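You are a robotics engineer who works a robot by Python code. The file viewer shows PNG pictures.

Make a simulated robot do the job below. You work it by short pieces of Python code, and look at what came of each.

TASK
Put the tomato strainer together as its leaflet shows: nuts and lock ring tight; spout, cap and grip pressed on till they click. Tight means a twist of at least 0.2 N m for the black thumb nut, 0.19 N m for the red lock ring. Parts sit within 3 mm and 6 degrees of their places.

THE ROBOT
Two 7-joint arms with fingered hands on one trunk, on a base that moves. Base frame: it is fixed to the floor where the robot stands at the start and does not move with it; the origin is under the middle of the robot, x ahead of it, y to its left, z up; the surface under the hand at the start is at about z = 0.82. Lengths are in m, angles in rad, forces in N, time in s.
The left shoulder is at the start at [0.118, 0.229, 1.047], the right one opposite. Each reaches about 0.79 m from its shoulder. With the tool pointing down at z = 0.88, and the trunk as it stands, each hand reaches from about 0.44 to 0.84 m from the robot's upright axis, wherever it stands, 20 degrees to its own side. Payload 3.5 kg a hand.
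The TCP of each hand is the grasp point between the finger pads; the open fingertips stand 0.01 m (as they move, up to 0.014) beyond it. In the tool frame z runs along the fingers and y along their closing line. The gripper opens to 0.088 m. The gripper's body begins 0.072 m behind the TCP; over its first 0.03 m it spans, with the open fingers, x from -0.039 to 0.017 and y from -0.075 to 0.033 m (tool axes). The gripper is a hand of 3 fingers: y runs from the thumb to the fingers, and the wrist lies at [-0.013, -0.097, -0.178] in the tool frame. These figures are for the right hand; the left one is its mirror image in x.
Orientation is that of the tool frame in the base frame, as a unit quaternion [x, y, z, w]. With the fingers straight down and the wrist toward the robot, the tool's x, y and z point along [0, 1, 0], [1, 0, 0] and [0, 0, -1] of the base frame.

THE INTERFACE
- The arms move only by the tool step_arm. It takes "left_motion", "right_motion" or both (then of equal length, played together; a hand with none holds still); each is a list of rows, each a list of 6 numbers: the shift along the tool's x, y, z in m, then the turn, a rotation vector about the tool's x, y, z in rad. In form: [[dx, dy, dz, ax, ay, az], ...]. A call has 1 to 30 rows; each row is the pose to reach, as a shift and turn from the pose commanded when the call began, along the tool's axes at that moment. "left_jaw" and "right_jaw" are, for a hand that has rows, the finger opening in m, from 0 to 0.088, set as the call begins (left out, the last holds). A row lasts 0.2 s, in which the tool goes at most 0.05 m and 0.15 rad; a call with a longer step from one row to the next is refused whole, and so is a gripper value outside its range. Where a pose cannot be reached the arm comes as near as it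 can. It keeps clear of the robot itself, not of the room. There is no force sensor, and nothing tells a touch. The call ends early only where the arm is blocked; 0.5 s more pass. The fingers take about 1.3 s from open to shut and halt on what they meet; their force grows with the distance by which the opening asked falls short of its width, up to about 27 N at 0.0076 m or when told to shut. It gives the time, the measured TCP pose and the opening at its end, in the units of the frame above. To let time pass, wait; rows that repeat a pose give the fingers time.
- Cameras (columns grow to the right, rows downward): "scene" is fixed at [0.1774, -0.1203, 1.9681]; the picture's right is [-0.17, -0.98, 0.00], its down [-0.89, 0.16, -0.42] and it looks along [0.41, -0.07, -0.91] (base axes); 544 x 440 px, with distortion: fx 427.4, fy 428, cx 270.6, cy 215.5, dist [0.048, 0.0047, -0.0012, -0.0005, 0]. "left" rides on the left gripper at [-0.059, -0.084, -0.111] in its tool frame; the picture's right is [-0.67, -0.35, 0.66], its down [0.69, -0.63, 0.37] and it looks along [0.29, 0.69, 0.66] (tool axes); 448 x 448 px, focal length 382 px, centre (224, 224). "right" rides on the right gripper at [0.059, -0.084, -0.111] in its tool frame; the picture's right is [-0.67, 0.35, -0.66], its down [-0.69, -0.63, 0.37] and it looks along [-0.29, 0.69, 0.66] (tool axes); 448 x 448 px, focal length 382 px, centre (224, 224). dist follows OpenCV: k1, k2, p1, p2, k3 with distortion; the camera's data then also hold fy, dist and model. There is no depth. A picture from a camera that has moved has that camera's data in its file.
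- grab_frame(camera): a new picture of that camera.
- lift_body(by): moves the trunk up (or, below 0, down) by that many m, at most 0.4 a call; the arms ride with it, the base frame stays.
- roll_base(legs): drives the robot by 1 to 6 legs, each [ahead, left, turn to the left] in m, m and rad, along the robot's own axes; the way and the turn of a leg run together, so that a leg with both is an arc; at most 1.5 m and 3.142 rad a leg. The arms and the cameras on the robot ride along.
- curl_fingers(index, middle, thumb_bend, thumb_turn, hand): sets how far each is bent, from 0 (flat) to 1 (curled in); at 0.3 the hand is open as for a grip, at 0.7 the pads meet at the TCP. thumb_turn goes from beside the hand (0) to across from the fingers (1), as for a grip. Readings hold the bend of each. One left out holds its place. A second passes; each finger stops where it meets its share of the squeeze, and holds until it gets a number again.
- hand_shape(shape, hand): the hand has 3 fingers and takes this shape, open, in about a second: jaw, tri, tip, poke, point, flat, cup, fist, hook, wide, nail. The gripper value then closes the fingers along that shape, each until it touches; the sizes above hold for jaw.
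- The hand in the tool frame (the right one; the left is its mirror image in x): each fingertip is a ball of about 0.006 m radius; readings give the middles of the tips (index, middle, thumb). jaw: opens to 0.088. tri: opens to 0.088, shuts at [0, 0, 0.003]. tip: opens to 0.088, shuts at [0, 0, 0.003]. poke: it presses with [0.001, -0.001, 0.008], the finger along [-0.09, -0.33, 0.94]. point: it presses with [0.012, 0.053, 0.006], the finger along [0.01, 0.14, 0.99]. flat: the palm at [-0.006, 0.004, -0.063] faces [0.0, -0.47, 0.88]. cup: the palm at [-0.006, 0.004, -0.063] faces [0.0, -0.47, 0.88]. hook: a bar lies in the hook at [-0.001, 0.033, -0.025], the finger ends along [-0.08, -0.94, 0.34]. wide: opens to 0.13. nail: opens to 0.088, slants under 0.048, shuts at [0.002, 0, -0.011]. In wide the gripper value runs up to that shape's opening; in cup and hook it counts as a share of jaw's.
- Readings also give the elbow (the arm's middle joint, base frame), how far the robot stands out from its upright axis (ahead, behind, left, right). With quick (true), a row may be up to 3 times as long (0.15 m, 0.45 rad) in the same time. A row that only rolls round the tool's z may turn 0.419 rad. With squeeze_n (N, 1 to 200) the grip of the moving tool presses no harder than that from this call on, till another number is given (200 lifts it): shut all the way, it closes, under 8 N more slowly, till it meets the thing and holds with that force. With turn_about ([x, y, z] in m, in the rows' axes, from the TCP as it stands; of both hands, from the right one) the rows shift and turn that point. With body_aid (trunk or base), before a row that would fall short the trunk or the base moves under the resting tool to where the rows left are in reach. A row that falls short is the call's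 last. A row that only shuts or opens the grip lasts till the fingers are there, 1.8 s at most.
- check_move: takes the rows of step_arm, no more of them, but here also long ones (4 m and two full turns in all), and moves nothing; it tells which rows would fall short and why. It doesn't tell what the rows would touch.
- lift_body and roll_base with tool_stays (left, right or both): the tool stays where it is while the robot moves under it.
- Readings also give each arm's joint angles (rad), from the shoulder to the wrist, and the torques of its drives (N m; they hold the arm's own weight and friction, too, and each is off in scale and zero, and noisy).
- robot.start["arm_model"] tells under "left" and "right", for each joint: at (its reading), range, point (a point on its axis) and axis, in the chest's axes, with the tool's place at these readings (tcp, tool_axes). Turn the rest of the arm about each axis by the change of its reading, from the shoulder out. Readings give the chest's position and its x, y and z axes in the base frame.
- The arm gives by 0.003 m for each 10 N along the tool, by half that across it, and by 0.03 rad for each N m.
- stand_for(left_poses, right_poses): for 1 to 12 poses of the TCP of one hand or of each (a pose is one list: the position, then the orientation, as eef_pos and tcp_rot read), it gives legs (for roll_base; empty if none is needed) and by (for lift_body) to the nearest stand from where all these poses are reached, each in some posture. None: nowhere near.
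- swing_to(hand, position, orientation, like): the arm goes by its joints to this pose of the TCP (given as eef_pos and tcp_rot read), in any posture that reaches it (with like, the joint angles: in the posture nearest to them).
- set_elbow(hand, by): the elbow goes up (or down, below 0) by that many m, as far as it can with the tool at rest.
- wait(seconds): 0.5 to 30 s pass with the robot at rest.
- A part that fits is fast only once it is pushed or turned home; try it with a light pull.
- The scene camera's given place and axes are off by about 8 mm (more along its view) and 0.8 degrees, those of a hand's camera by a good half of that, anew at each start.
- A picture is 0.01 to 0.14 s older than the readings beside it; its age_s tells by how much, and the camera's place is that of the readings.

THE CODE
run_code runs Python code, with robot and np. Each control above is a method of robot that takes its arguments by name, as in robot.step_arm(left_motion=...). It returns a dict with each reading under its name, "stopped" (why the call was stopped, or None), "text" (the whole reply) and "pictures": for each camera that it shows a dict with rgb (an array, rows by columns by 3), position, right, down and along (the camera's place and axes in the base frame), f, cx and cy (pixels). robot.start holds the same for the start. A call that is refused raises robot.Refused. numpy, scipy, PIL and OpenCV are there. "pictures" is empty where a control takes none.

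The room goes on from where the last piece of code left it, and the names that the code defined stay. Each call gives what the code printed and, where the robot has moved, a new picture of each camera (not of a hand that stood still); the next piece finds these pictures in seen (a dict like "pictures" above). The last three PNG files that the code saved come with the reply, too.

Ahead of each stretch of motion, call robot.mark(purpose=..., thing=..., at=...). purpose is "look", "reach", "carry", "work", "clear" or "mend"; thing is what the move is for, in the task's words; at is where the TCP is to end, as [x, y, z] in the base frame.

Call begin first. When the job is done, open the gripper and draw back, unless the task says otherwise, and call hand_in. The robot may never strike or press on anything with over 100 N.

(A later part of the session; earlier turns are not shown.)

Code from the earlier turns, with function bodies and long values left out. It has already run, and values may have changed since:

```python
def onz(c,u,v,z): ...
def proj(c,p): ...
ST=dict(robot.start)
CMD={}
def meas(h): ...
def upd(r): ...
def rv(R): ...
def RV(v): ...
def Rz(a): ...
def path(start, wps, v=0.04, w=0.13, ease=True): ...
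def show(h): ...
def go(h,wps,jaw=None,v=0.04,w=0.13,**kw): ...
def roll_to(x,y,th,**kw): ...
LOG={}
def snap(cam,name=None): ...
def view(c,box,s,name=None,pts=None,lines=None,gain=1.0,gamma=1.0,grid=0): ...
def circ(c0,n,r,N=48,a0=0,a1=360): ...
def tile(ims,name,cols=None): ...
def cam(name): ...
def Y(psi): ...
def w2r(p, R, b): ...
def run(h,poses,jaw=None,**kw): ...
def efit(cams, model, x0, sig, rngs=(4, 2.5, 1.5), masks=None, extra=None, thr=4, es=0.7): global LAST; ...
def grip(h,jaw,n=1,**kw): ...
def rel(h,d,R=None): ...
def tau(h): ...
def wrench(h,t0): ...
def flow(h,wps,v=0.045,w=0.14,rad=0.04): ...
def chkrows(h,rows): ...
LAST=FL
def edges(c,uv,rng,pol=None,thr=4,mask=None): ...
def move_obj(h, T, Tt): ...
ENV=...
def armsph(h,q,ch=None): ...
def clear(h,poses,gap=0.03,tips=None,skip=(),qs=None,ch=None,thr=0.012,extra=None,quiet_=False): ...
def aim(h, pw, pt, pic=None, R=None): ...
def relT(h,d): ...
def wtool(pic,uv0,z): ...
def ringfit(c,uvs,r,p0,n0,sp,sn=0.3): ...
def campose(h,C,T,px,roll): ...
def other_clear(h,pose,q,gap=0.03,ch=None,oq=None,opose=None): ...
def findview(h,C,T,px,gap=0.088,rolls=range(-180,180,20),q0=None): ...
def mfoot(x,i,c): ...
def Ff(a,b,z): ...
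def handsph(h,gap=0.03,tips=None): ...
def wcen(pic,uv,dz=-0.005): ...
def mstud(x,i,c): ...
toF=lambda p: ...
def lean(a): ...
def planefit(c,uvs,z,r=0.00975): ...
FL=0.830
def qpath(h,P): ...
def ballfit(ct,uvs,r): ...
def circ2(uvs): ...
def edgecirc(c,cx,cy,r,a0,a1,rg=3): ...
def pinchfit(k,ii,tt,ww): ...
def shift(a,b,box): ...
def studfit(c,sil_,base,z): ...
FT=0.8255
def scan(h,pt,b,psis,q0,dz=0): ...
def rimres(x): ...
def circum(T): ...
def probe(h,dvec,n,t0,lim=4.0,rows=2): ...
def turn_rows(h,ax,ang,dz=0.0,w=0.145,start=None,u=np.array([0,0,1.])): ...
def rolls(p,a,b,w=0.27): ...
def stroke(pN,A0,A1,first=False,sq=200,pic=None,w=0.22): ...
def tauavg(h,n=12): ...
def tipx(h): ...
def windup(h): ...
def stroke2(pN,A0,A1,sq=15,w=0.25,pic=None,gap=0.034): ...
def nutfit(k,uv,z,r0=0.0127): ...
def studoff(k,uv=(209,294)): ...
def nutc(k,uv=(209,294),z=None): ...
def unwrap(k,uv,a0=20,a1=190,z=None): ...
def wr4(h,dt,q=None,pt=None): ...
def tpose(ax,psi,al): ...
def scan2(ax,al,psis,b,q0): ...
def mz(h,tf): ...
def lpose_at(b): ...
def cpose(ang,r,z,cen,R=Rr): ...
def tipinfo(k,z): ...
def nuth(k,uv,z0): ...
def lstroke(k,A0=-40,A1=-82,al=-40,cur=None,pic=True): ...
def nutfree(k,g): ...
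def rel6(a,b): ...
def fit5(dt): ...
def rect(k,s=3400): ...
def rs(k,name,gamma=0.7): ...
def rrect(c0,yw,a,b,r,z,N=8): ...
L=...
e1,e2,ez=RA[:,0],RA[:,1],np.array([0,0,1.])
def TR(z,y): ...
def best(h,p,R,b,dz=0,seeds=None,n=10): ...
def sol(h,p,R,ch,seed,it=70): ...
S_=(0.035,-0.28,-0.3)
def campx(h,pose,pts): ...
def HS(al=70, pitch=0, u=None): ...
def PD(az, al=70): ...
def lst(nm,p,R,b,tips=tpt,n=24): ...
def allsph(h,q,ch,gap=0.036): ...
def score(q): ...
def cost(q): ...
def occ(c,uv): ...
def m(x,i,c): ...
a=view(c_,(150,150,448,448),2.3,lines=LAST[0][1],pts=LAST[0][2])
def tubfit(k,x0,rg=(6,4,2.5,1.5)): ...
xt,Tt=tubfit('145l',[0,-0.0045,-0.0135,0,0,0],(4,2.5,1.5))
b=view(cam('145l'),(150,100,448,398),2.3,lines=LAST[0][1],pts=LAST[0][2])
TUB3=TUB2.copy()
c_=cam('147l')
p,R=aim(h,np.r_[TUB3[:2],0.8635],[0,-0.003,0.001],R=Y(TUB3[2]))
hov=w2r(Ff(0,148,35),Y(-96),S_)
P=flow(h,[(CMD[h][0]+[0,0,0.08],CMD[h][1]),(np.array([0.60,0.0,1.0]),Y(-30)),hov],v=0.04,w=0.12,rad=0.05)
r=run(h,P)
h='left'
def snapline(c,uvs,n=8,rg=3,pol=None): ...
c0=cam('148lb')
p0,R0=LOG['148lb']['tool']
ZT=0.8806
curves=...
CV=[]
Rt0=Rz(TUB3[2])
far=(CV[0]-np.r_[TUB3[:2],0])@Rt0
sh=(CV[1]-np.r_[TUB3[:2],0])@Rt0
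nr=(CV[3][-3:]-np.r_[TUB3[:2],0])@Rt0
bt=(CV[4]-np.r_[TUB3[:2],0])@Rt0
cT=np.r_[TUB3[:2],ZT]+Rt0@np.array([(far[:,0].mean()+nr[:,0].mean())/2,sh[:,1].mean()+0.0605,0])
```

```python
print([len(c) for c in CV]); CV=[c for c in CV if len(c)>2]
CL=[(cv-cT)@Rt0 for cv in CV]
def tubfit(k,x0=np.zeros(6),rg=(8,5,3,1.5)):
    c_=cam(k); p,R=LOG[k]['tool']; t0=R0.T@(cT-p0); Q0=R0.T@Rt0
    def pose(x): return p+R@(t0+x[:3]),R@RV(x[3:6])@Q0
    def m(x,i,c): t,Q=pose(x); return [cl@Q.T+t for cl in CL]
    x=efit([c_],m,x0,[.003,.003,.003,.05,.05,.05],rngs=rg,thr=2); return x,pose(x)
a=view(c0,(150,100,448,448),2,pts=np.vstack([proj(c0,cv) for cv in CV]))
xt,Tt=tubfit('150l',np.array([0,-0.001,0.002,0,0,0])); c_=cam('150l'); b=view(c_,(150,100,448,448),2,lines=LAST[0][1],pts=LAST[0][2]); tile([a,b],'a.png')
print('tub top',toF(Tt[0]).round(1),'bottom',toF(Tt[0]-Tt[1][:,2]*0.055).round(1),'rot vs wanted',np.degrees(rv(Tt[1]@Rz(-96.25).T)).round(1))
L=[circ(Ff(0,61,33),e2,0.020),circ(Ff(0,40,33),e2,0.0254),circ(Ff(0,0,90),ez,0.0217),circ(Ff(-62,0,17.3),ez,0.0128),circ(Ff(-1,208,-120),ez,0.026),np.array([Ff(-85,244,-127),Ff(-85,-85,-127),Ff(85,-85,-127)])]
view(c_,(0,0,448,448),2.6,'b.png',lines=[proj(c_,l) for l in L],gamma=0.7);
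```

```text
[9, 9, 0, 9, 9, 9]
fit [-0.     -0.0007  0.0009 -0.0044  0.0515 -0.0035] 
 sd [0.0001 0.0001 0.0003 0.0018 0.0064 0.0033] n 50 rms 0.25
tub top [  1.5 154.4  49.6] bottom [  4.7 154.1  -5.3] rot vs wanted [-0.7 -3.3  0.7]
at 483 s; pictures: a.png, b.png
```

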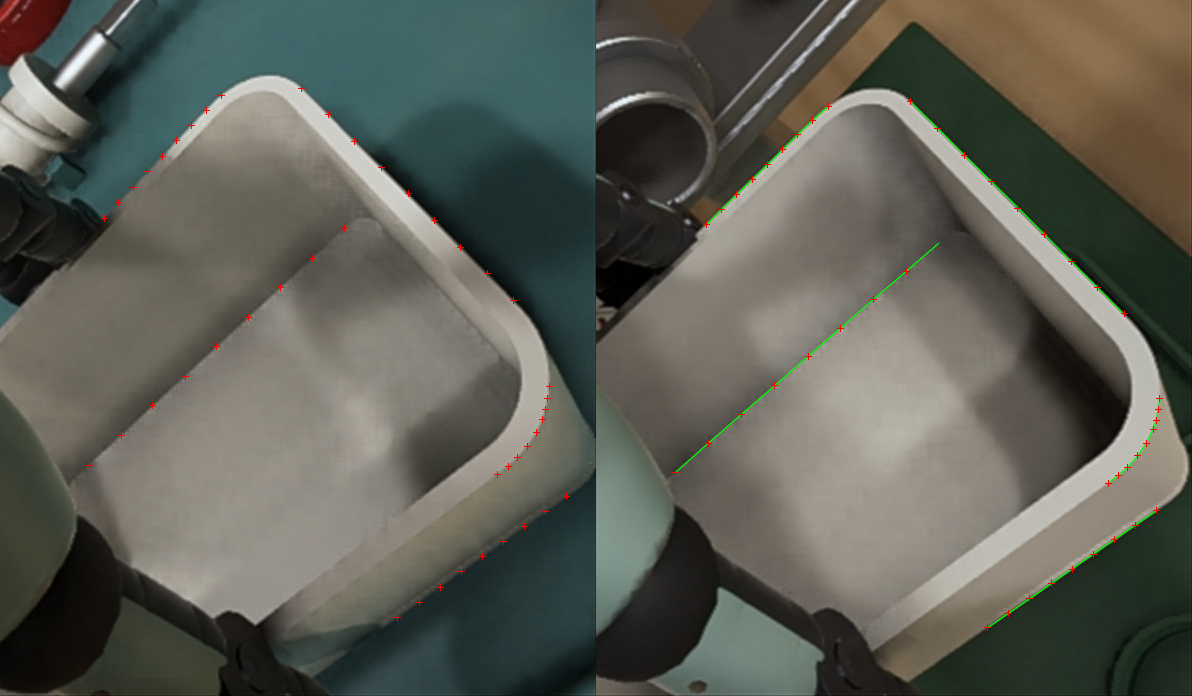

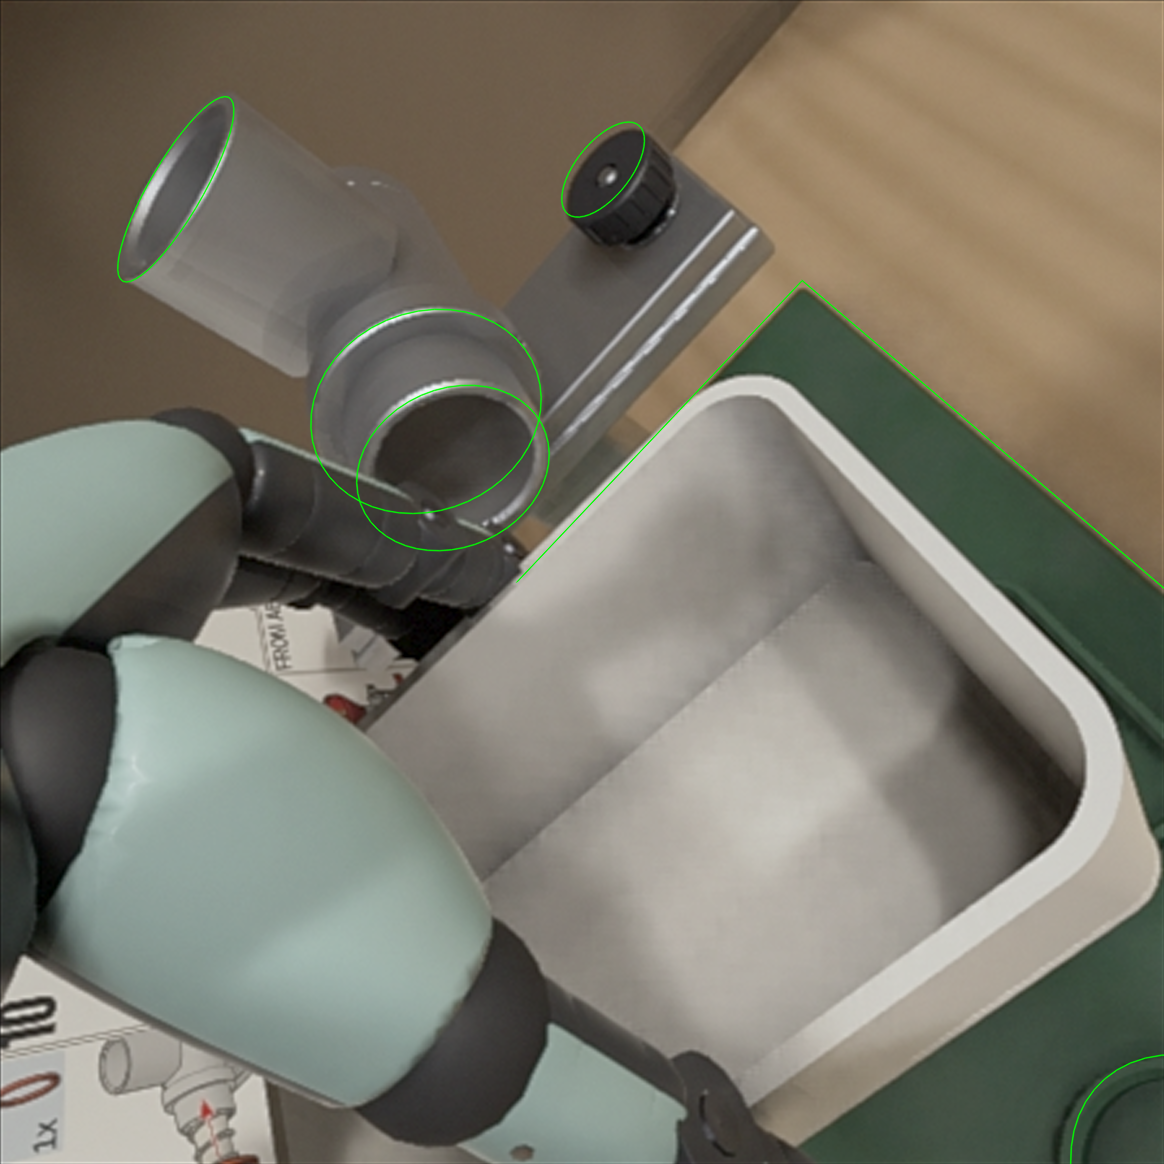

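```python
out=[]
for k in LOG:
    if k.endswith('s'): continue
    c_=cam(k); pts=np.array([Ff(a,b,-120) for a in (-60,60) for b in (66,148)]+[Ff(0,208,-120)]); d=(pts-c_['position'])@c_['along']; u=proj(c_,pts)
    fr=((u>3)&(u<445)).all(1)&(d>0.03)&((u[:,0]<200)|(u[:,1]<140) if c_['hand']=='right' else (u[:,0]>240)|(u[:,1]<150))
    if fr.sum()>=3: out.append((k,int(fr.sum()),bool(fr[4]),round(float(d.mean()),2)))
print(out)
ks=[o[0] for o in sorted(out,key=lambda o:(-o[1],o[3]))[:6]]
ims=[]
for k in ks:
    c_=cam(k); L=[rrect(Ff(0,107,0),-96.25,0.039,0.059,0.004,FL+0.007),circ(Ff(-1,208,-120),ez,0.026)]
    ims.append(view(c_,(0,0,448,448),1.05,gamma=0.55,lines=[proj(c_,l) for l in L]))
tile(ims,'a.png',3); print(ks)
```

```text
[('1r', 5, True, 0.43), ('11r', 5, True, 0.35), ('12r', 3, False, 0.32), ('86r', 4, True, 0.19), ('150l', 3, False, 0.26)]
['11r', '1r', '86r', '150l', '12r']
at 483 s; pictures: a.png
```

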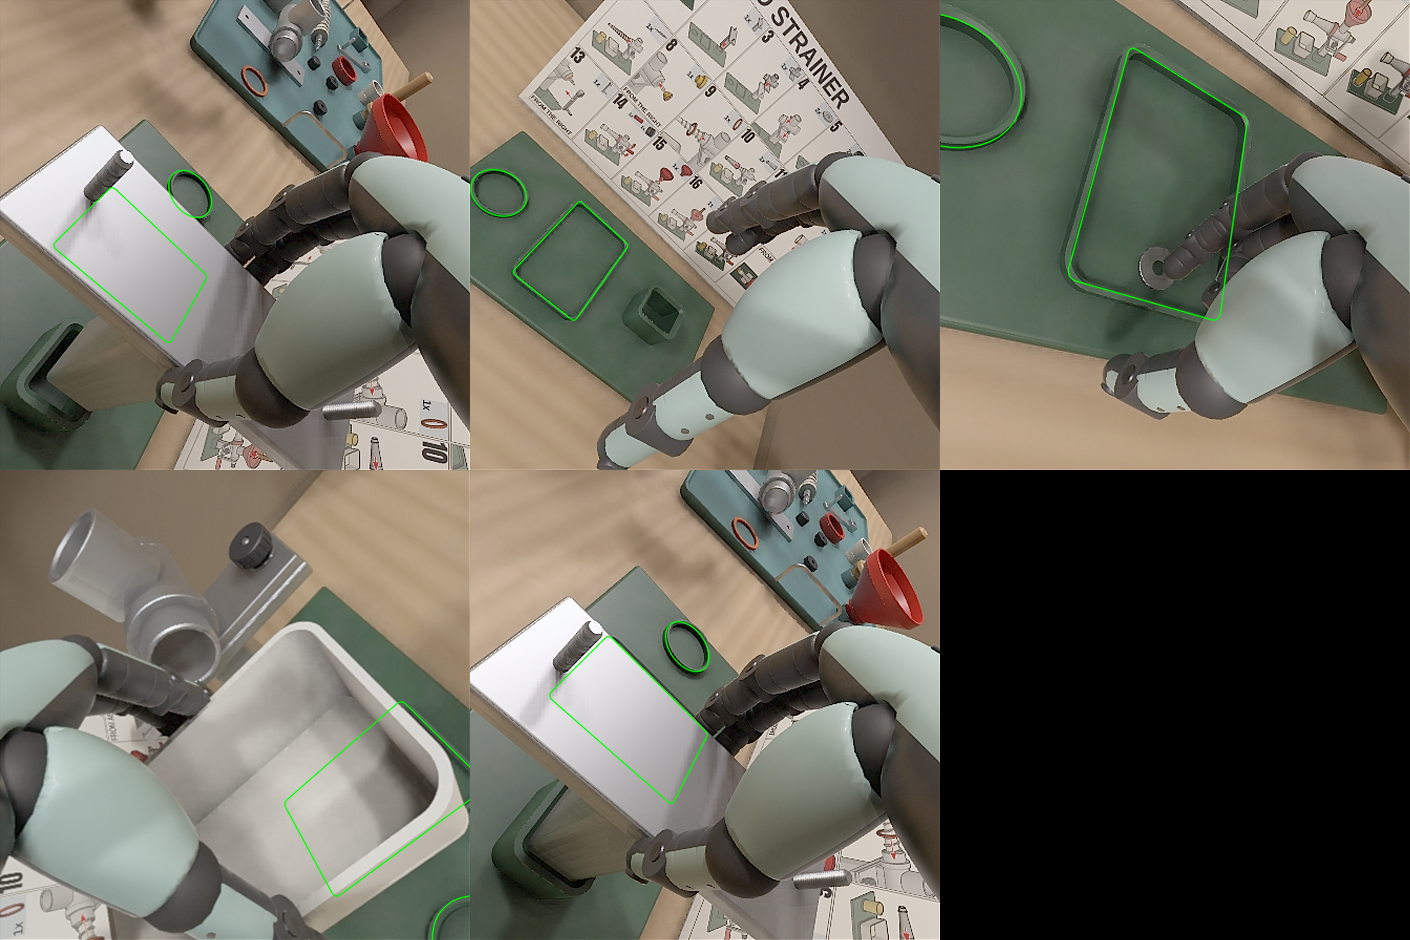

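```python
h='left'; ENV.pop('tub',None)
def tubT(a,b,zb): return (Ff(a,b,zb+55),Rz(-96.25))
w=[move_obj(h,Tt,tubT(0,140,-75)),move_obj(h,Tt,tubT(0,107,-103)),move_obj(h,Tt,tubT(0,107,-111))]
P=flow(h,w,v=0.025,rad=0.02); qs=qpath(h,P); clear(h,P,0.088,qs=qs,thr=0.03); assert chkrows(h,P)
robot.mark(purpose="carry",thing="white tub",at=[float(a) for a in P[-1][0]])
r=run(h,P); show(h); snap('left','151l'); c_=cam('151l')
xt,Tt=tubfit('151l',xt); Lt=LAST[0][1]
print('tub top',toF(Tt[0]).round(1),'bottom',toF(Tt[0]-Tt[1][:,2]*0.055).round(1),'rot vs wanted',np.degrees(rv(Tt[1]@Rz(-96.25).T)).round(1))
L=[rrect(Ff(0,107,0),-96.25,0.039,0.059,0.004,FL+0.007),rrect(Ff(0,107,0),-96.25,0.043,0.063,0.008,FL+0.007),np.array([Ff(-85,244,-127),Ff(-85,-85,-127),Ff(85,-85,-127)])]
view(c_,(0,0,448,448),2.6,'b.png',lines=[(proj(c_,l),1) for l in L]+Lt,gamma=0.7);
```

```text
clear: [(7.3, 'barrel', 4, 'middle'), (16.9, 'post', 5, 'middle'), (17.8, 'plate', 4, 'middle'), (19.0, 'socket', 5, 'middletip'), (21.4, 'collar', 4, 'middle'), (27.8, 'neck', 4, 'middle')]
left 6 rows: every row is in reach
left t 484.6 pos [ 0.5825 -0.5706  0.8875] err [-0.4335 -0.4501  1.3024] rot err [ 0.0294 -0.0101  0.1446] gap 0.0826 
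   q [1.819, 0.365, -1.042, 0.993, 2.096, -1.391, -0.031] tau [16.32, 5.02, 4.97, 0.92, 0.16, 0.43, 0.04]
fit [ 0.0001 -0.0008  0.0009 -0.0043  0.0561 -0.0016] 
 sd [0.0001 0.0001 0.0003 0.0018 0.0064 0.0033] n 50 rms 0.19
tub top [ -0.3 106.5 -54.7] bottom [  -0.1  106.5 -109.7] rot vs wanted [ 0.  -0.3  0. ]
at 485 s; pictures: scene, left, b.png
```

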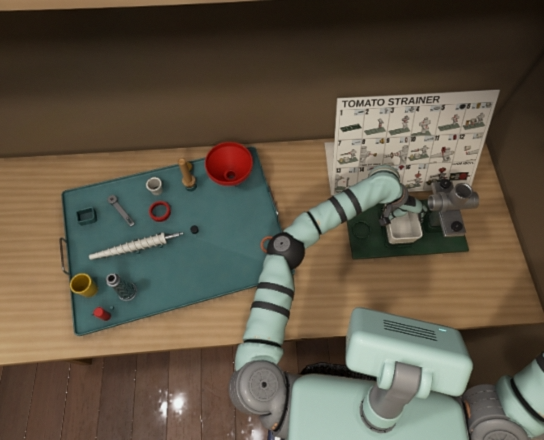

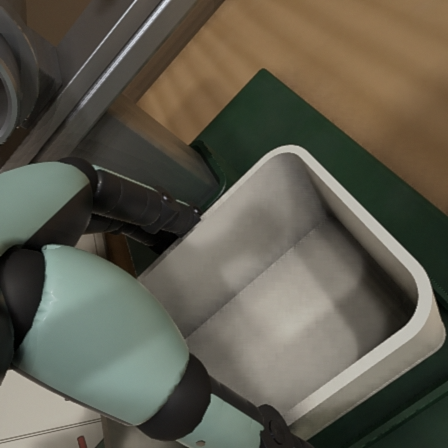

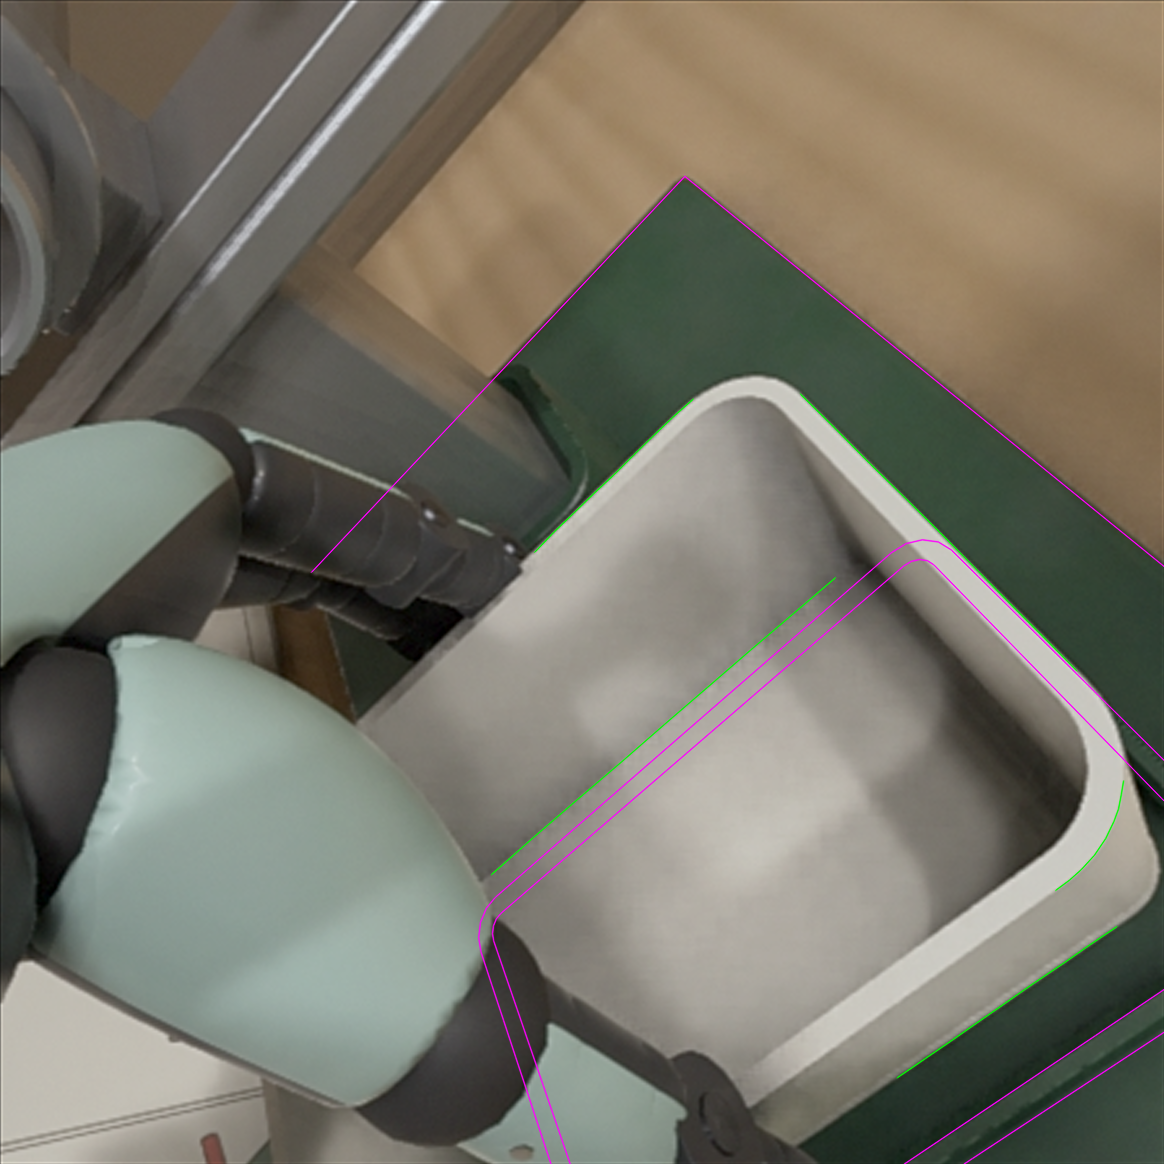

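```python
h='left'; t0=tau(h)
p,R=move_obj(h,Tt,tubT(0,107,-127.5))
robot.mark(purpose="carry",thing="white tub",at=[float(a) for a in p])
r=run(h,path(CMD[h],[(p,R)],0.006)); show(h); snap('left','152l'); xt,Tt=tubfit('152l',xt); print(wrench(h,t0).round(1))
print('tub top',toF(Tt[0]).round(1),'bottom',toF(Tt[0]-Tt[1][:,2]*0.055).round(1),'rot vs wanted',np.degrees(rv(Tt[1]@Rz(-96.25).T)).round(1))
if toF(Tt[0])[2]<-69:
    robot.mark(purpose="clear",thing="white tub",at=[float(a) for a in p])
    r=grip(h,0.102,squeeze_n=200); snap('left','153l'); xt,Tt=tubfit('153l',xt); c_=cam('153l')
    print('tub top',toF(Tt[0]).round(1),'bottom',toF(Tt[0]-Tt[1][:,2]*0.055).round(1),'rot vs wanted',np.degrees(rv(Tt[1]@Rz(-96.25).T)).round(1))
    view(c_,(200,100,448,448),3,'b.png',lines=[(proj(c_,l),1) for l in L]+LAST[0][1],gamma=0.6);
```

```text
left t 485.8 pos [ 0.5829 -0.5698  0.8744] err [-0.3463 -0.0999  6.03  ] rot err [-0.6247  0.2143  0.319 ] gap 0.0821 
   q [1.789, 0.36, -1.038, 0.991, 2.079, -1.368, -0.052] tau [11.15, 2.21, 1.29, 0.57, -0.43, -0.17, -0.05]
fit [-0.0006 -0.0016  0.0004 -0.066   0.0839 -0.0114] 
 sd [0.0001 0.0002 0.0004 0.0022 0.0103 0.0036] n 44 rms 0.47
[ 0.4  3.7 11.4 -0.2  0.1 -0. ]
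tub top [ -0.5 108.4 -67.3] bottom [   0.9  104.4 -122.2] rot vs wanted [-4.3 -1.   0.9]
at 486 s; pictures: scene, left
```

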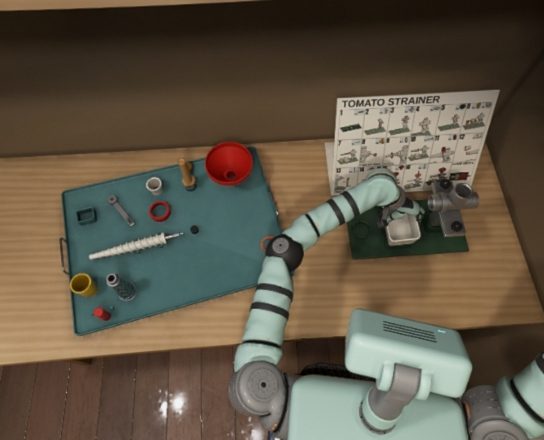

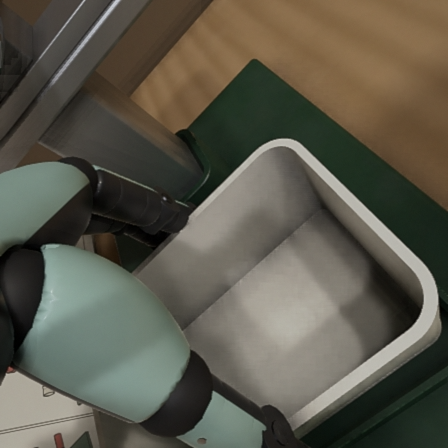

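```python
c_=cam('152l')
a=view(c_,(290,290,448,448),5,lines=[(proj(c_,l),1) for l in L]+LAST[0][1],gamma=0.5,grid=20); b=view(c_,(290,290,448,448),5,gamma=0.5); tile([a,b],'a.png')
c1=cam('86r'); u=proj(c1,Ff(0,107,-123)); view(c1,(0,0,330,330),3.6,'b.png',gamma=0.55,lines=[(proj(c1,l),1) for l in L[:2]],grid=20);
```

```text
at 486 s; pictures: a.png, b.png
```

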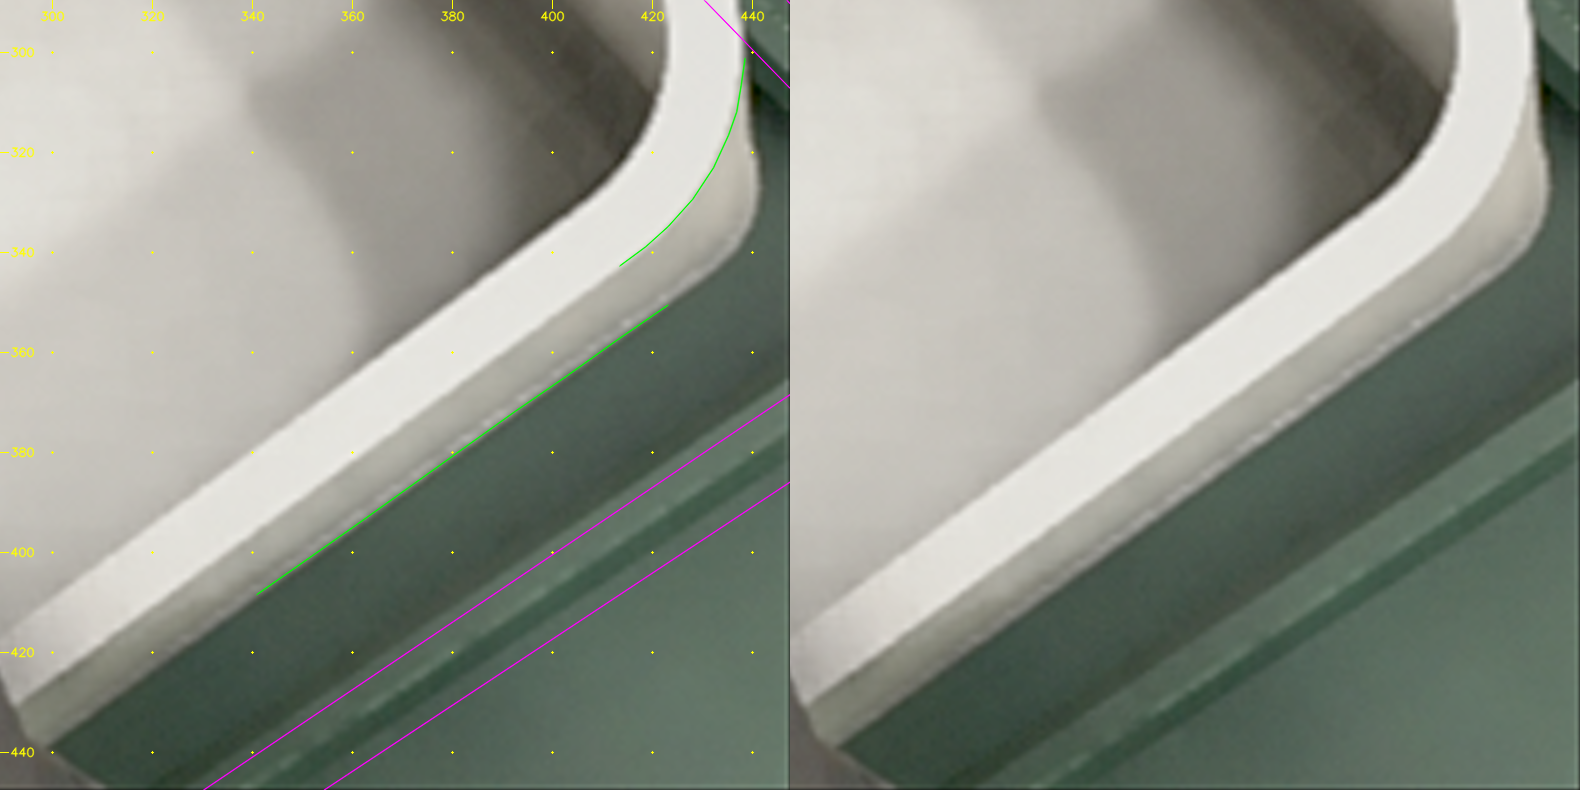

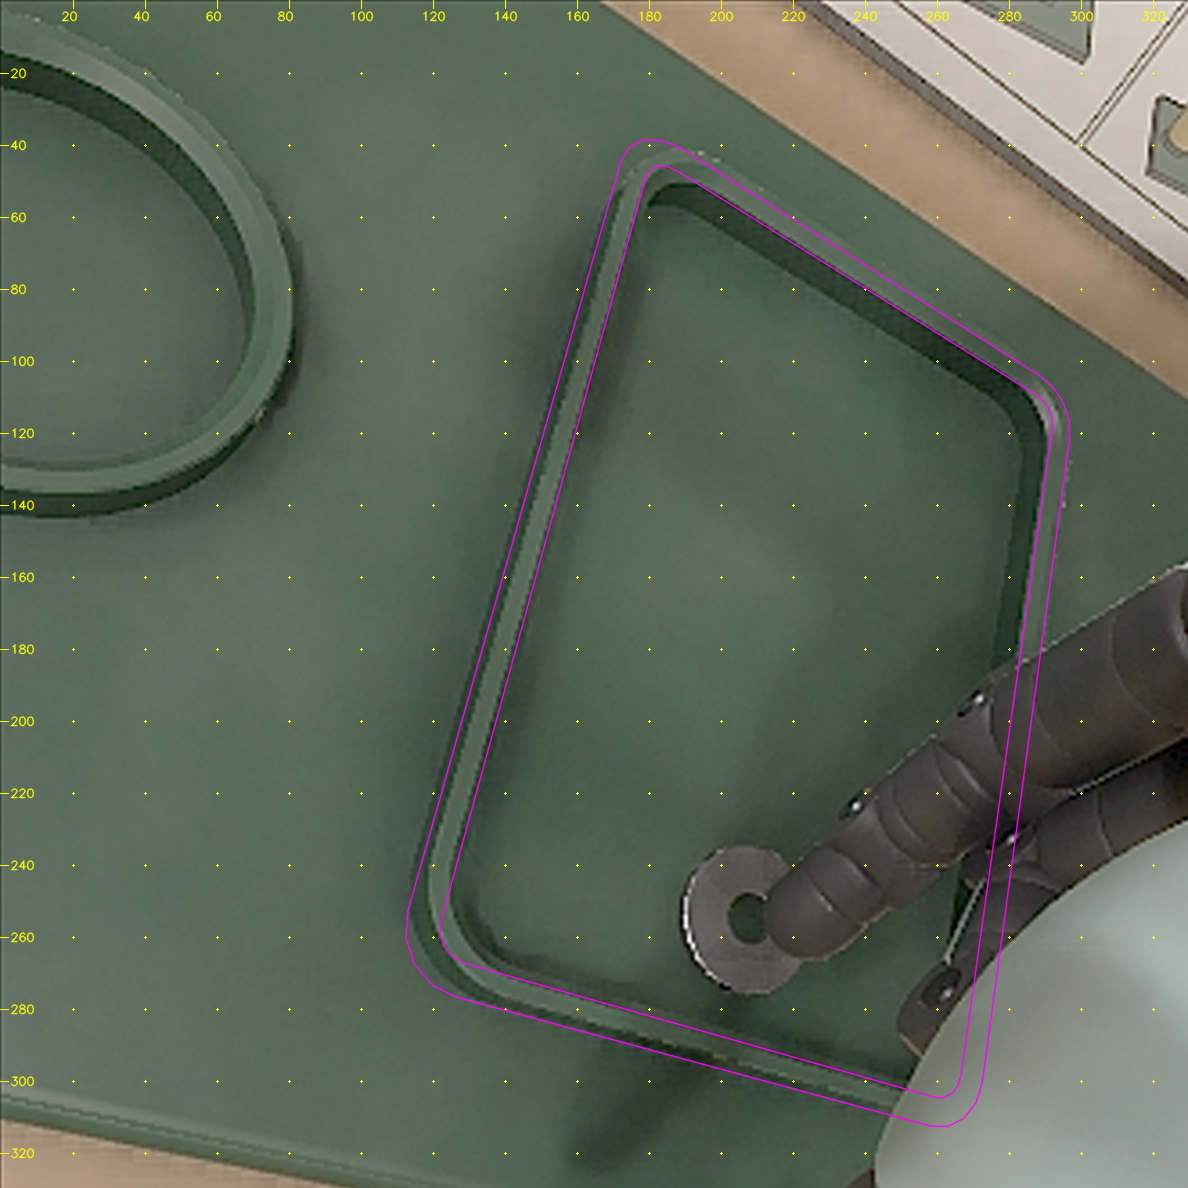

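```python
c1=cam('147l'); view(c1,(260,280,448,448),5,'a.png',gamma=0.6,grid=20)
e=snapline(c1,[(362,441),(440,385)],8,5); print(e.round(1)); 
print(((np.array([onz(c1,*u,FT+0.001) for u in e])-np.r_[TUB3[:2],0])@Rt0)[:,0].round(4))
e=snapline(c_,[(360,422),(440,372)],8,3); print([toF(onz(c_,*u,FL+0.007))[1].round(1) for u in e])
e=snapline(c_,[(330,416),(425,349)],8,3); print([toF(onz(c_,*u,FL+0.003))[1].round(1) for u in e])
```

```text
[[380.2 425.2]
 [398.5 409.5]
 [418.5 396.2]
 [427.4 388. ]]
[-0.0406 -0.0396 -0.0398 -0.0392]
[np.float64(145.2), np.float64(145.2), np.float64(145.3), np.float64(145.3), np.float64(145.2), np.float64(145.3), np.float64(145.3), np.float64(145.2), np.float64(145.3)]
[np.float64(136.8), np.float64(136.7), np.float64(136.7), np.float64(136.7), np.float64(136.6), np.float64(136.6), np.float64(136.5), np.float64(136.5), np.float64(136.5)]
at 486 s; pictures: a.png
```

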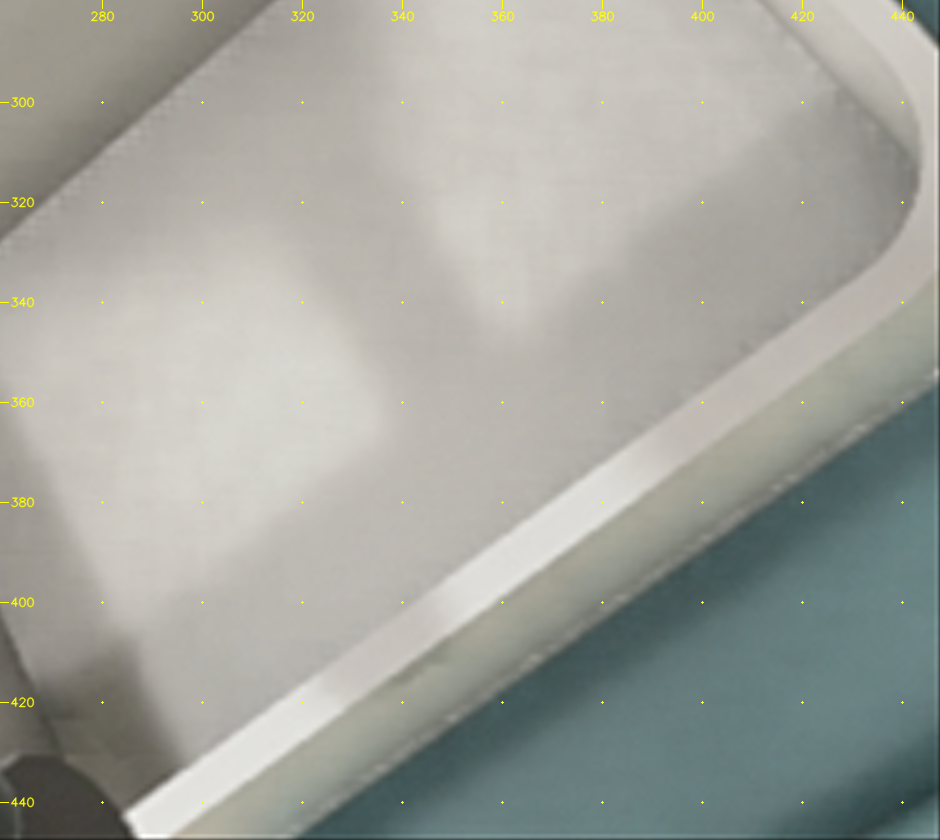

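```python
e=snapline(c1,[(325,443),(444,357)],8,3)
print(((np.array([onz(c1,*u,FT+0.001) for u in e])-np.r_[TUB3[:2],0])@Rt0)[:,0].round(4))
e=snapline(c1,[(300,442),(440,340)],8,2); print(((np.array([onz(c1,*u,ZT) for u in e])-np.r_[TUB3[:2],0])@Rt0)[:,0].round(4))
e=snapline(c1,[(245,342),(360,242)],8,4); print(((np.array([onz(c1,*u,FT+0.0035) for u in e])-np.r_[TUB3[:2],0])@Rt0)[:,0].round(4))
print(CL[-1][:,0].round(4),CL[-2][:,0].round(4))
```

```text
[-0.0335 -0.0335 -0.0335 -0.0335 -0.0334 -0.0335 -0.0335 -0.0335 -0.0335]
[-0.0409 -0.041  -0.041  -0.041  -0.041  -0.041  -0.041  -0.0409 -0.041 ]
[0.0365 0.0364 0.0364 0.0363 0.0363 0.0363 0.0364 0.0363 0.0362]
[0.0378 0.0378 0.0377 0.0376 0.0375 0.0375 0.0374 0.0372 0.0371] [-0.0327 -0.0326 -0.0326 -0.0325 -0.0325 -0.0325 -0.0325 -0.0325 -0.0324]
at 486 s; pictures: none, as the robot has not moved
```

```python
h='left'
robot.mark(purpose="mend",thing="white tub",at=[float(a) for a in CMD[h][0]+0.003*e2])
r=run(h,[rel(h,[0,0,0.007]),rel(h,0.003*e2+[0,0,0.008])]); snap('left','153l'); xt,Tt=tubfit('153l',xt); print(wrench(h,t0).round(1))
def tubrep(k):
    c_=cam(k); print('tub top',toF(Tt[0]).round(1),'bottom',toF(Tt[0]-Tt[1][:,2]*0.055).round(1),'rot',np.degrees(rv(Tt[1]@Rz(-96.25).T)).round(1))
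tubrep('153l')
p,R=move_obj(h,Tt,tubT(0,108.3,-127)); print((p-CMD[h][0])*1000)
r=run(h,path(CMD[h],[(p+[0,0,0.008],R),(p,R)],0.005)); show(h); snap('left','154l'); xt,Tt=tubfit('154l',xt); print(wrench(h,t0).round(1)); tubrep('154l')
tile([view(cam(k),(260,240,448,448),3.6,lines=[(proj(cam(k),L[0]),1)],gamma=0.55) for k in ['153l','154l']],'a.png')
```

```text
fit [-0.0005 -0.0025 -0.0013 -0.0641  0.0603 -0.0125] 
 sd [0.0001 0.0001 0.0003 0.0019 0.0076 0.0034] n 48 rms 0.31
[-1.2  2.3 -1.5 -0.7 -0.3  0.4]
tub top [ -1.4 113.3 -62.7] bottom [  -1.2  110.  -117.6] rot [-3.4  0.2  0.7]
[ 0.775  -4.0551 -9.8567]
left t 488.2 pos [ 0.5824 -0.5699  0.8748] err [-1.9478  0.873   8.2867] rot err [-0.2939 -0.1128 -0.2908] gap 0.0822 
   q [1.827, 0.307, -1.051, 0.89, 2.114, -1.449, -0.068] tau [10.29, 1.96, 0.65, -0.52, -0.85, 0.0, -0.15]
fit [-0.001  -0.0038 -0.0031 -0.0578  0.0928  0.0012] 
 sd [0.0001 0.0001 0.0003 0.0019 0.0075 0.0034] n 48 rms 0.35
[-3.3  7.  14.5 -0.4 -0.2  0.2]
tub top [ -1.1 109.2 -62.7] bottom [   0.9  109.2 -117.6] rot [-0.2 -2.  -1.2]
at 488 s; pictures: scene, left, a.png
```

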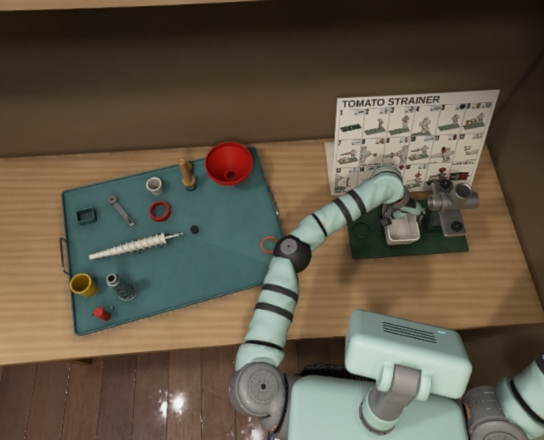

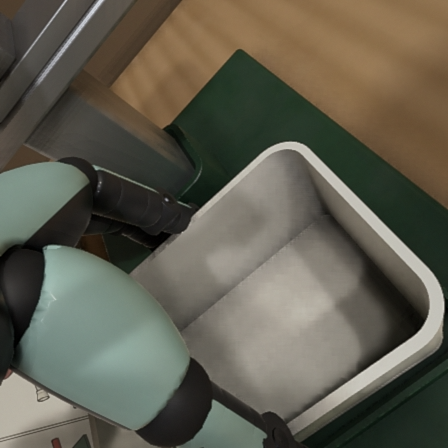

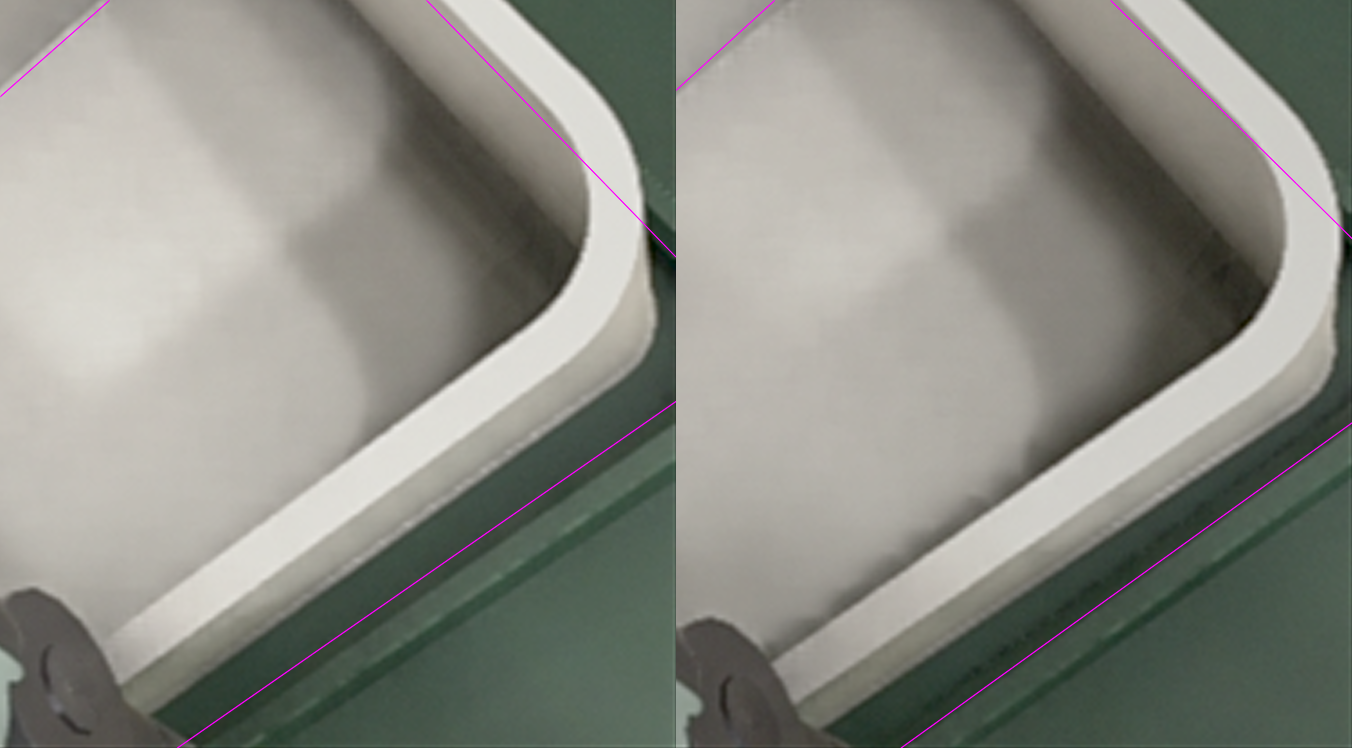

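```python
h='left'
robot.mark(purpose="mend",thing="white tub",at=[float(a) for a in CMD[h][0]])
r=run(h,[rel(h,[0,0,0.008]),rel(h,0.002*e2-0.001*e1+[0,0,0.012])]); snap('left','155l'); xt,Tt=tubfit('155l',xt); t0=tau(h); tubrep('155l')
def gapn(k,uv):
    c_=cam(k); e=snapline(c_,uv[0],8,6); a=np.array([toF(onz(c_,*u,FL+0.007)) for u in e]); return a[:,:2].round(1).T
p,R=move_obj(h,Tt,tubT(-2.0,110.8,-117)); print((p-CMD[h][0])*1000)
r=run(h,[(p,R)]); snap('left','156l'); xt,Tt=tubfit('156l',xt); tubrep('156l'); t0=tau(h)
tile([view(cam(k),(260,240,448,448),3.6,lines=[(proj(cam(k),L[0]),1)],gamma=0.55,grid=20) for k in ['155l','156l']],'a.png')
```

```text
fit [ 0.     -0.0026  0.0002 -0.1108  0.0844  0.0119] 
 sd [0.0001 0.0002 0.0003 0.002  0.0085 0.0035] n 49 rms 0.47
tub top [  0.4 108.1 -62.4] bottom [   1.8  105.4 -117.3] rot [-3.  -1.2 -1.6]
[-2.1571  3.7416 -0.0413]
fit [-0.0003 -0.0021 -0.0002 -0.1223  0.056   0.0039] 
 sd [0.0001 0.0002 0.0003 0.0023 0.0078 0.0038] n 47 rms 0.54
tub top [ -1.7 110.8 -61.2] bottom [  -3.2  110.1 -116.2] rot [-0.5  1.6  0.9]
at 490 s; pictures: scene, left, a.png
```

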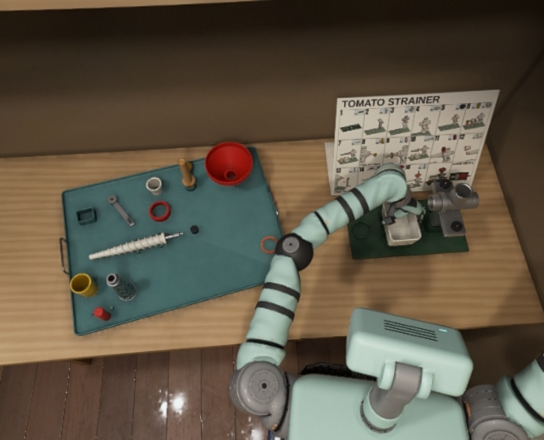

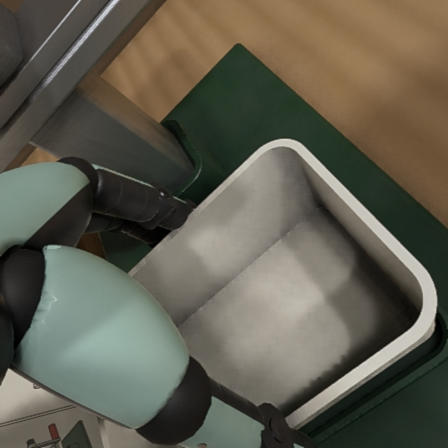

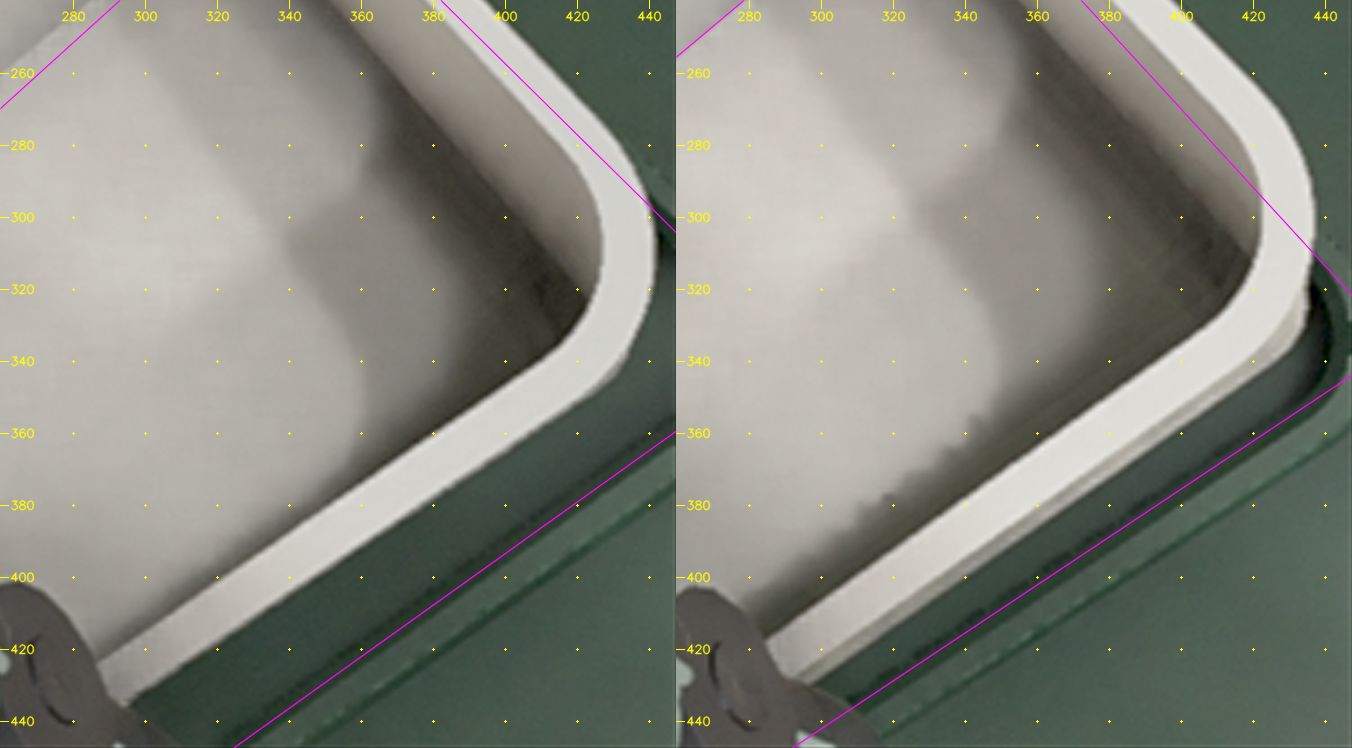

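```python
c_=cam('156l'); view(c_,(360,280,448,400),9,'a.png',gamma=0.5,grid=10)
for nm,uv,rg in [('tub bottom',[(330,413),(420,344)],3),('rim in',[(335,420),(430,355)],3),('rim out',[(340,428),(440,359)],3)]:
    e=snapline(c_,uv,8,rg); print(nm,e[[0,-1]].round(1).tolist(),[np.array([toF(onz(c_,*u,FL+z))[1] for u in e])[[0,-1]].round(1).tolist() for z in (0.007,0.010)])
c1=cam('86r'); 
for uv in [[(205,57),(270,98)],[(205,65),(265,103)]]:
    e=snapline(c1,uv,8,3); print([np.array([toF(onz(c1,*u,FL+z))[0] for u in e]).mean().round(1) for z in (0,0.005,0.007,0.010)])
print(wrench(h,t0),tau(h),ST['left_fingertips'],toF(meas(h)[0]),toF(CMD[h][0]))
```

```text
tub bottom [[373.6, 376.6], [420.1, 344.1]] [[141.5, 141.3], [142.0, 141.7]]
rim in [[336.3, 421.9], [372.2, 398.0]] [[147.2, 147.2], [147.5, 147.5]]
rim out [[340.1, 428.1], [441.3, 360.9]] [[149.6, 149.4], [149.9, 149.7]]
[np.float64(65.9), np.float64(61.2), np.float64(59.3), np.float64(56.5)]
[np.float64(60.1), np.float64(55.5), np.float64(53.7), np.float64(51.0)]
[0. 0. 0. 0. 0. 0.] [16.44  4.79  4.73  0.58  0.17  0.37  0.03] [[-0.0051, 0.0448, 0.0031], [0.0082, 0.0406, 0.0037], [-0.0002, -0.0517, 0.001]] [ -2.2341 103.0694 -78.1   ] [ -2.4134 103.9205 -78.528 ]
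at 490 s; pictures: a.png
```

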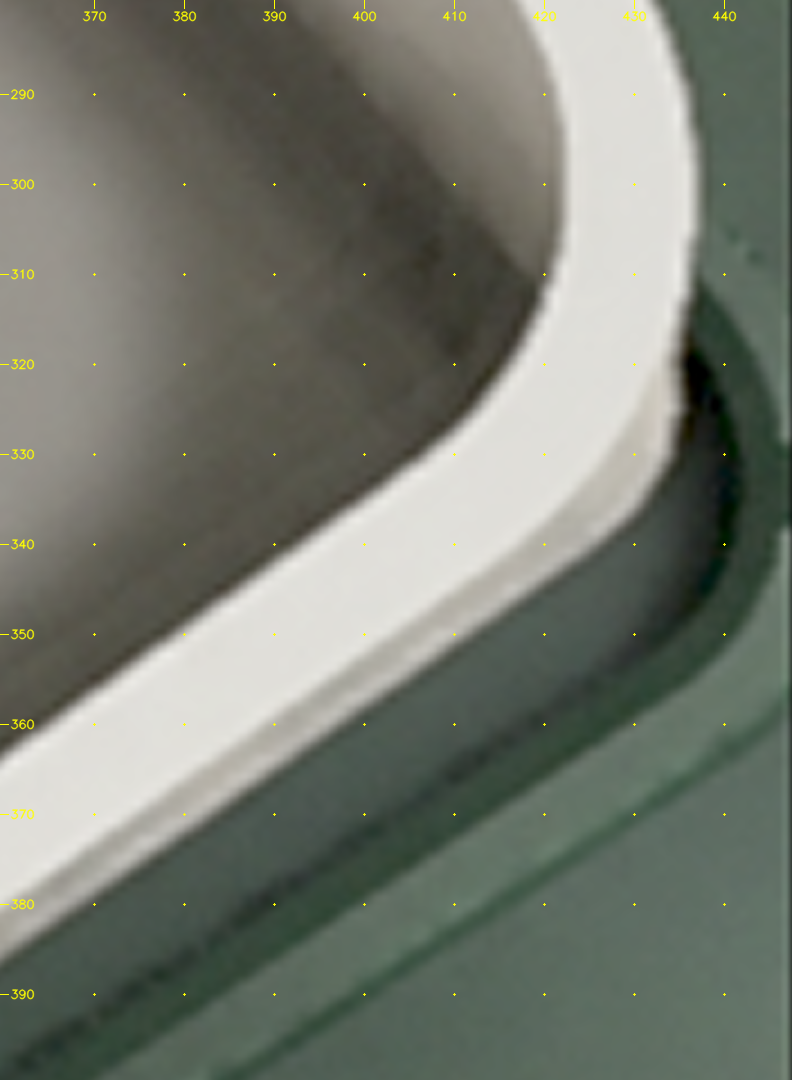

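```python
h='left'; t0=tau(h)
robot.mark(purpose="mend",thing="white tub",at=[float(a) for a in CMD[h][0]-[0,0,0.011]])
r=run(h,[rel(h,0.001*e2+0.0008*e1+[0,0,-0.001])])
hit=probe(h,[0,0,-0.003],4,t0,lim=3.5,rows=1); snap('left','157l'); xt,Tt=tubfit('157l',xt); tubrep('157l')
view(cam('157l'),(360,280,448,400),7,'a.png',gamma=0.5,grid=10);
```

```text
0 [ -0.7 103.2 -81.2] cmd [ -1.6 104.9 -82.5] [-0.14  0.07  0.82  0.1   0.11 -0.02]
1 [ -2.7 103.2 -83.3] cmd [ -1.6 104.9 -85.5] [-3.3   2.96  2.53 -0.27 -0.18  0.18]
2 [ -2.  101.7 -86.9] cmd [ -1.6 104.9 -88.5] [ 0.18 -0.22  2.88 -0.01  0.13 -0.06]
3 [ -2.2 101.9 -87.4] cmd [ -1.6 104.9 -91.5] [-0.71  1.01  8.22 -0.15 -0.09  0.13]
fit [-0.0005 -0.0024 -0.0013 -0.0958  0.0782  0.0011] 
 sd [0.0001 0.0001 0.0003 0.002  0.0078 0.0035] n 49 rms 0.36
tub top [ -1.8 109.7 -69.4] bottom [  -2.   110.5 -124.4] rot [0.8 0.1 0.8]
at 493 s; pictures: scene, left, a.png
```

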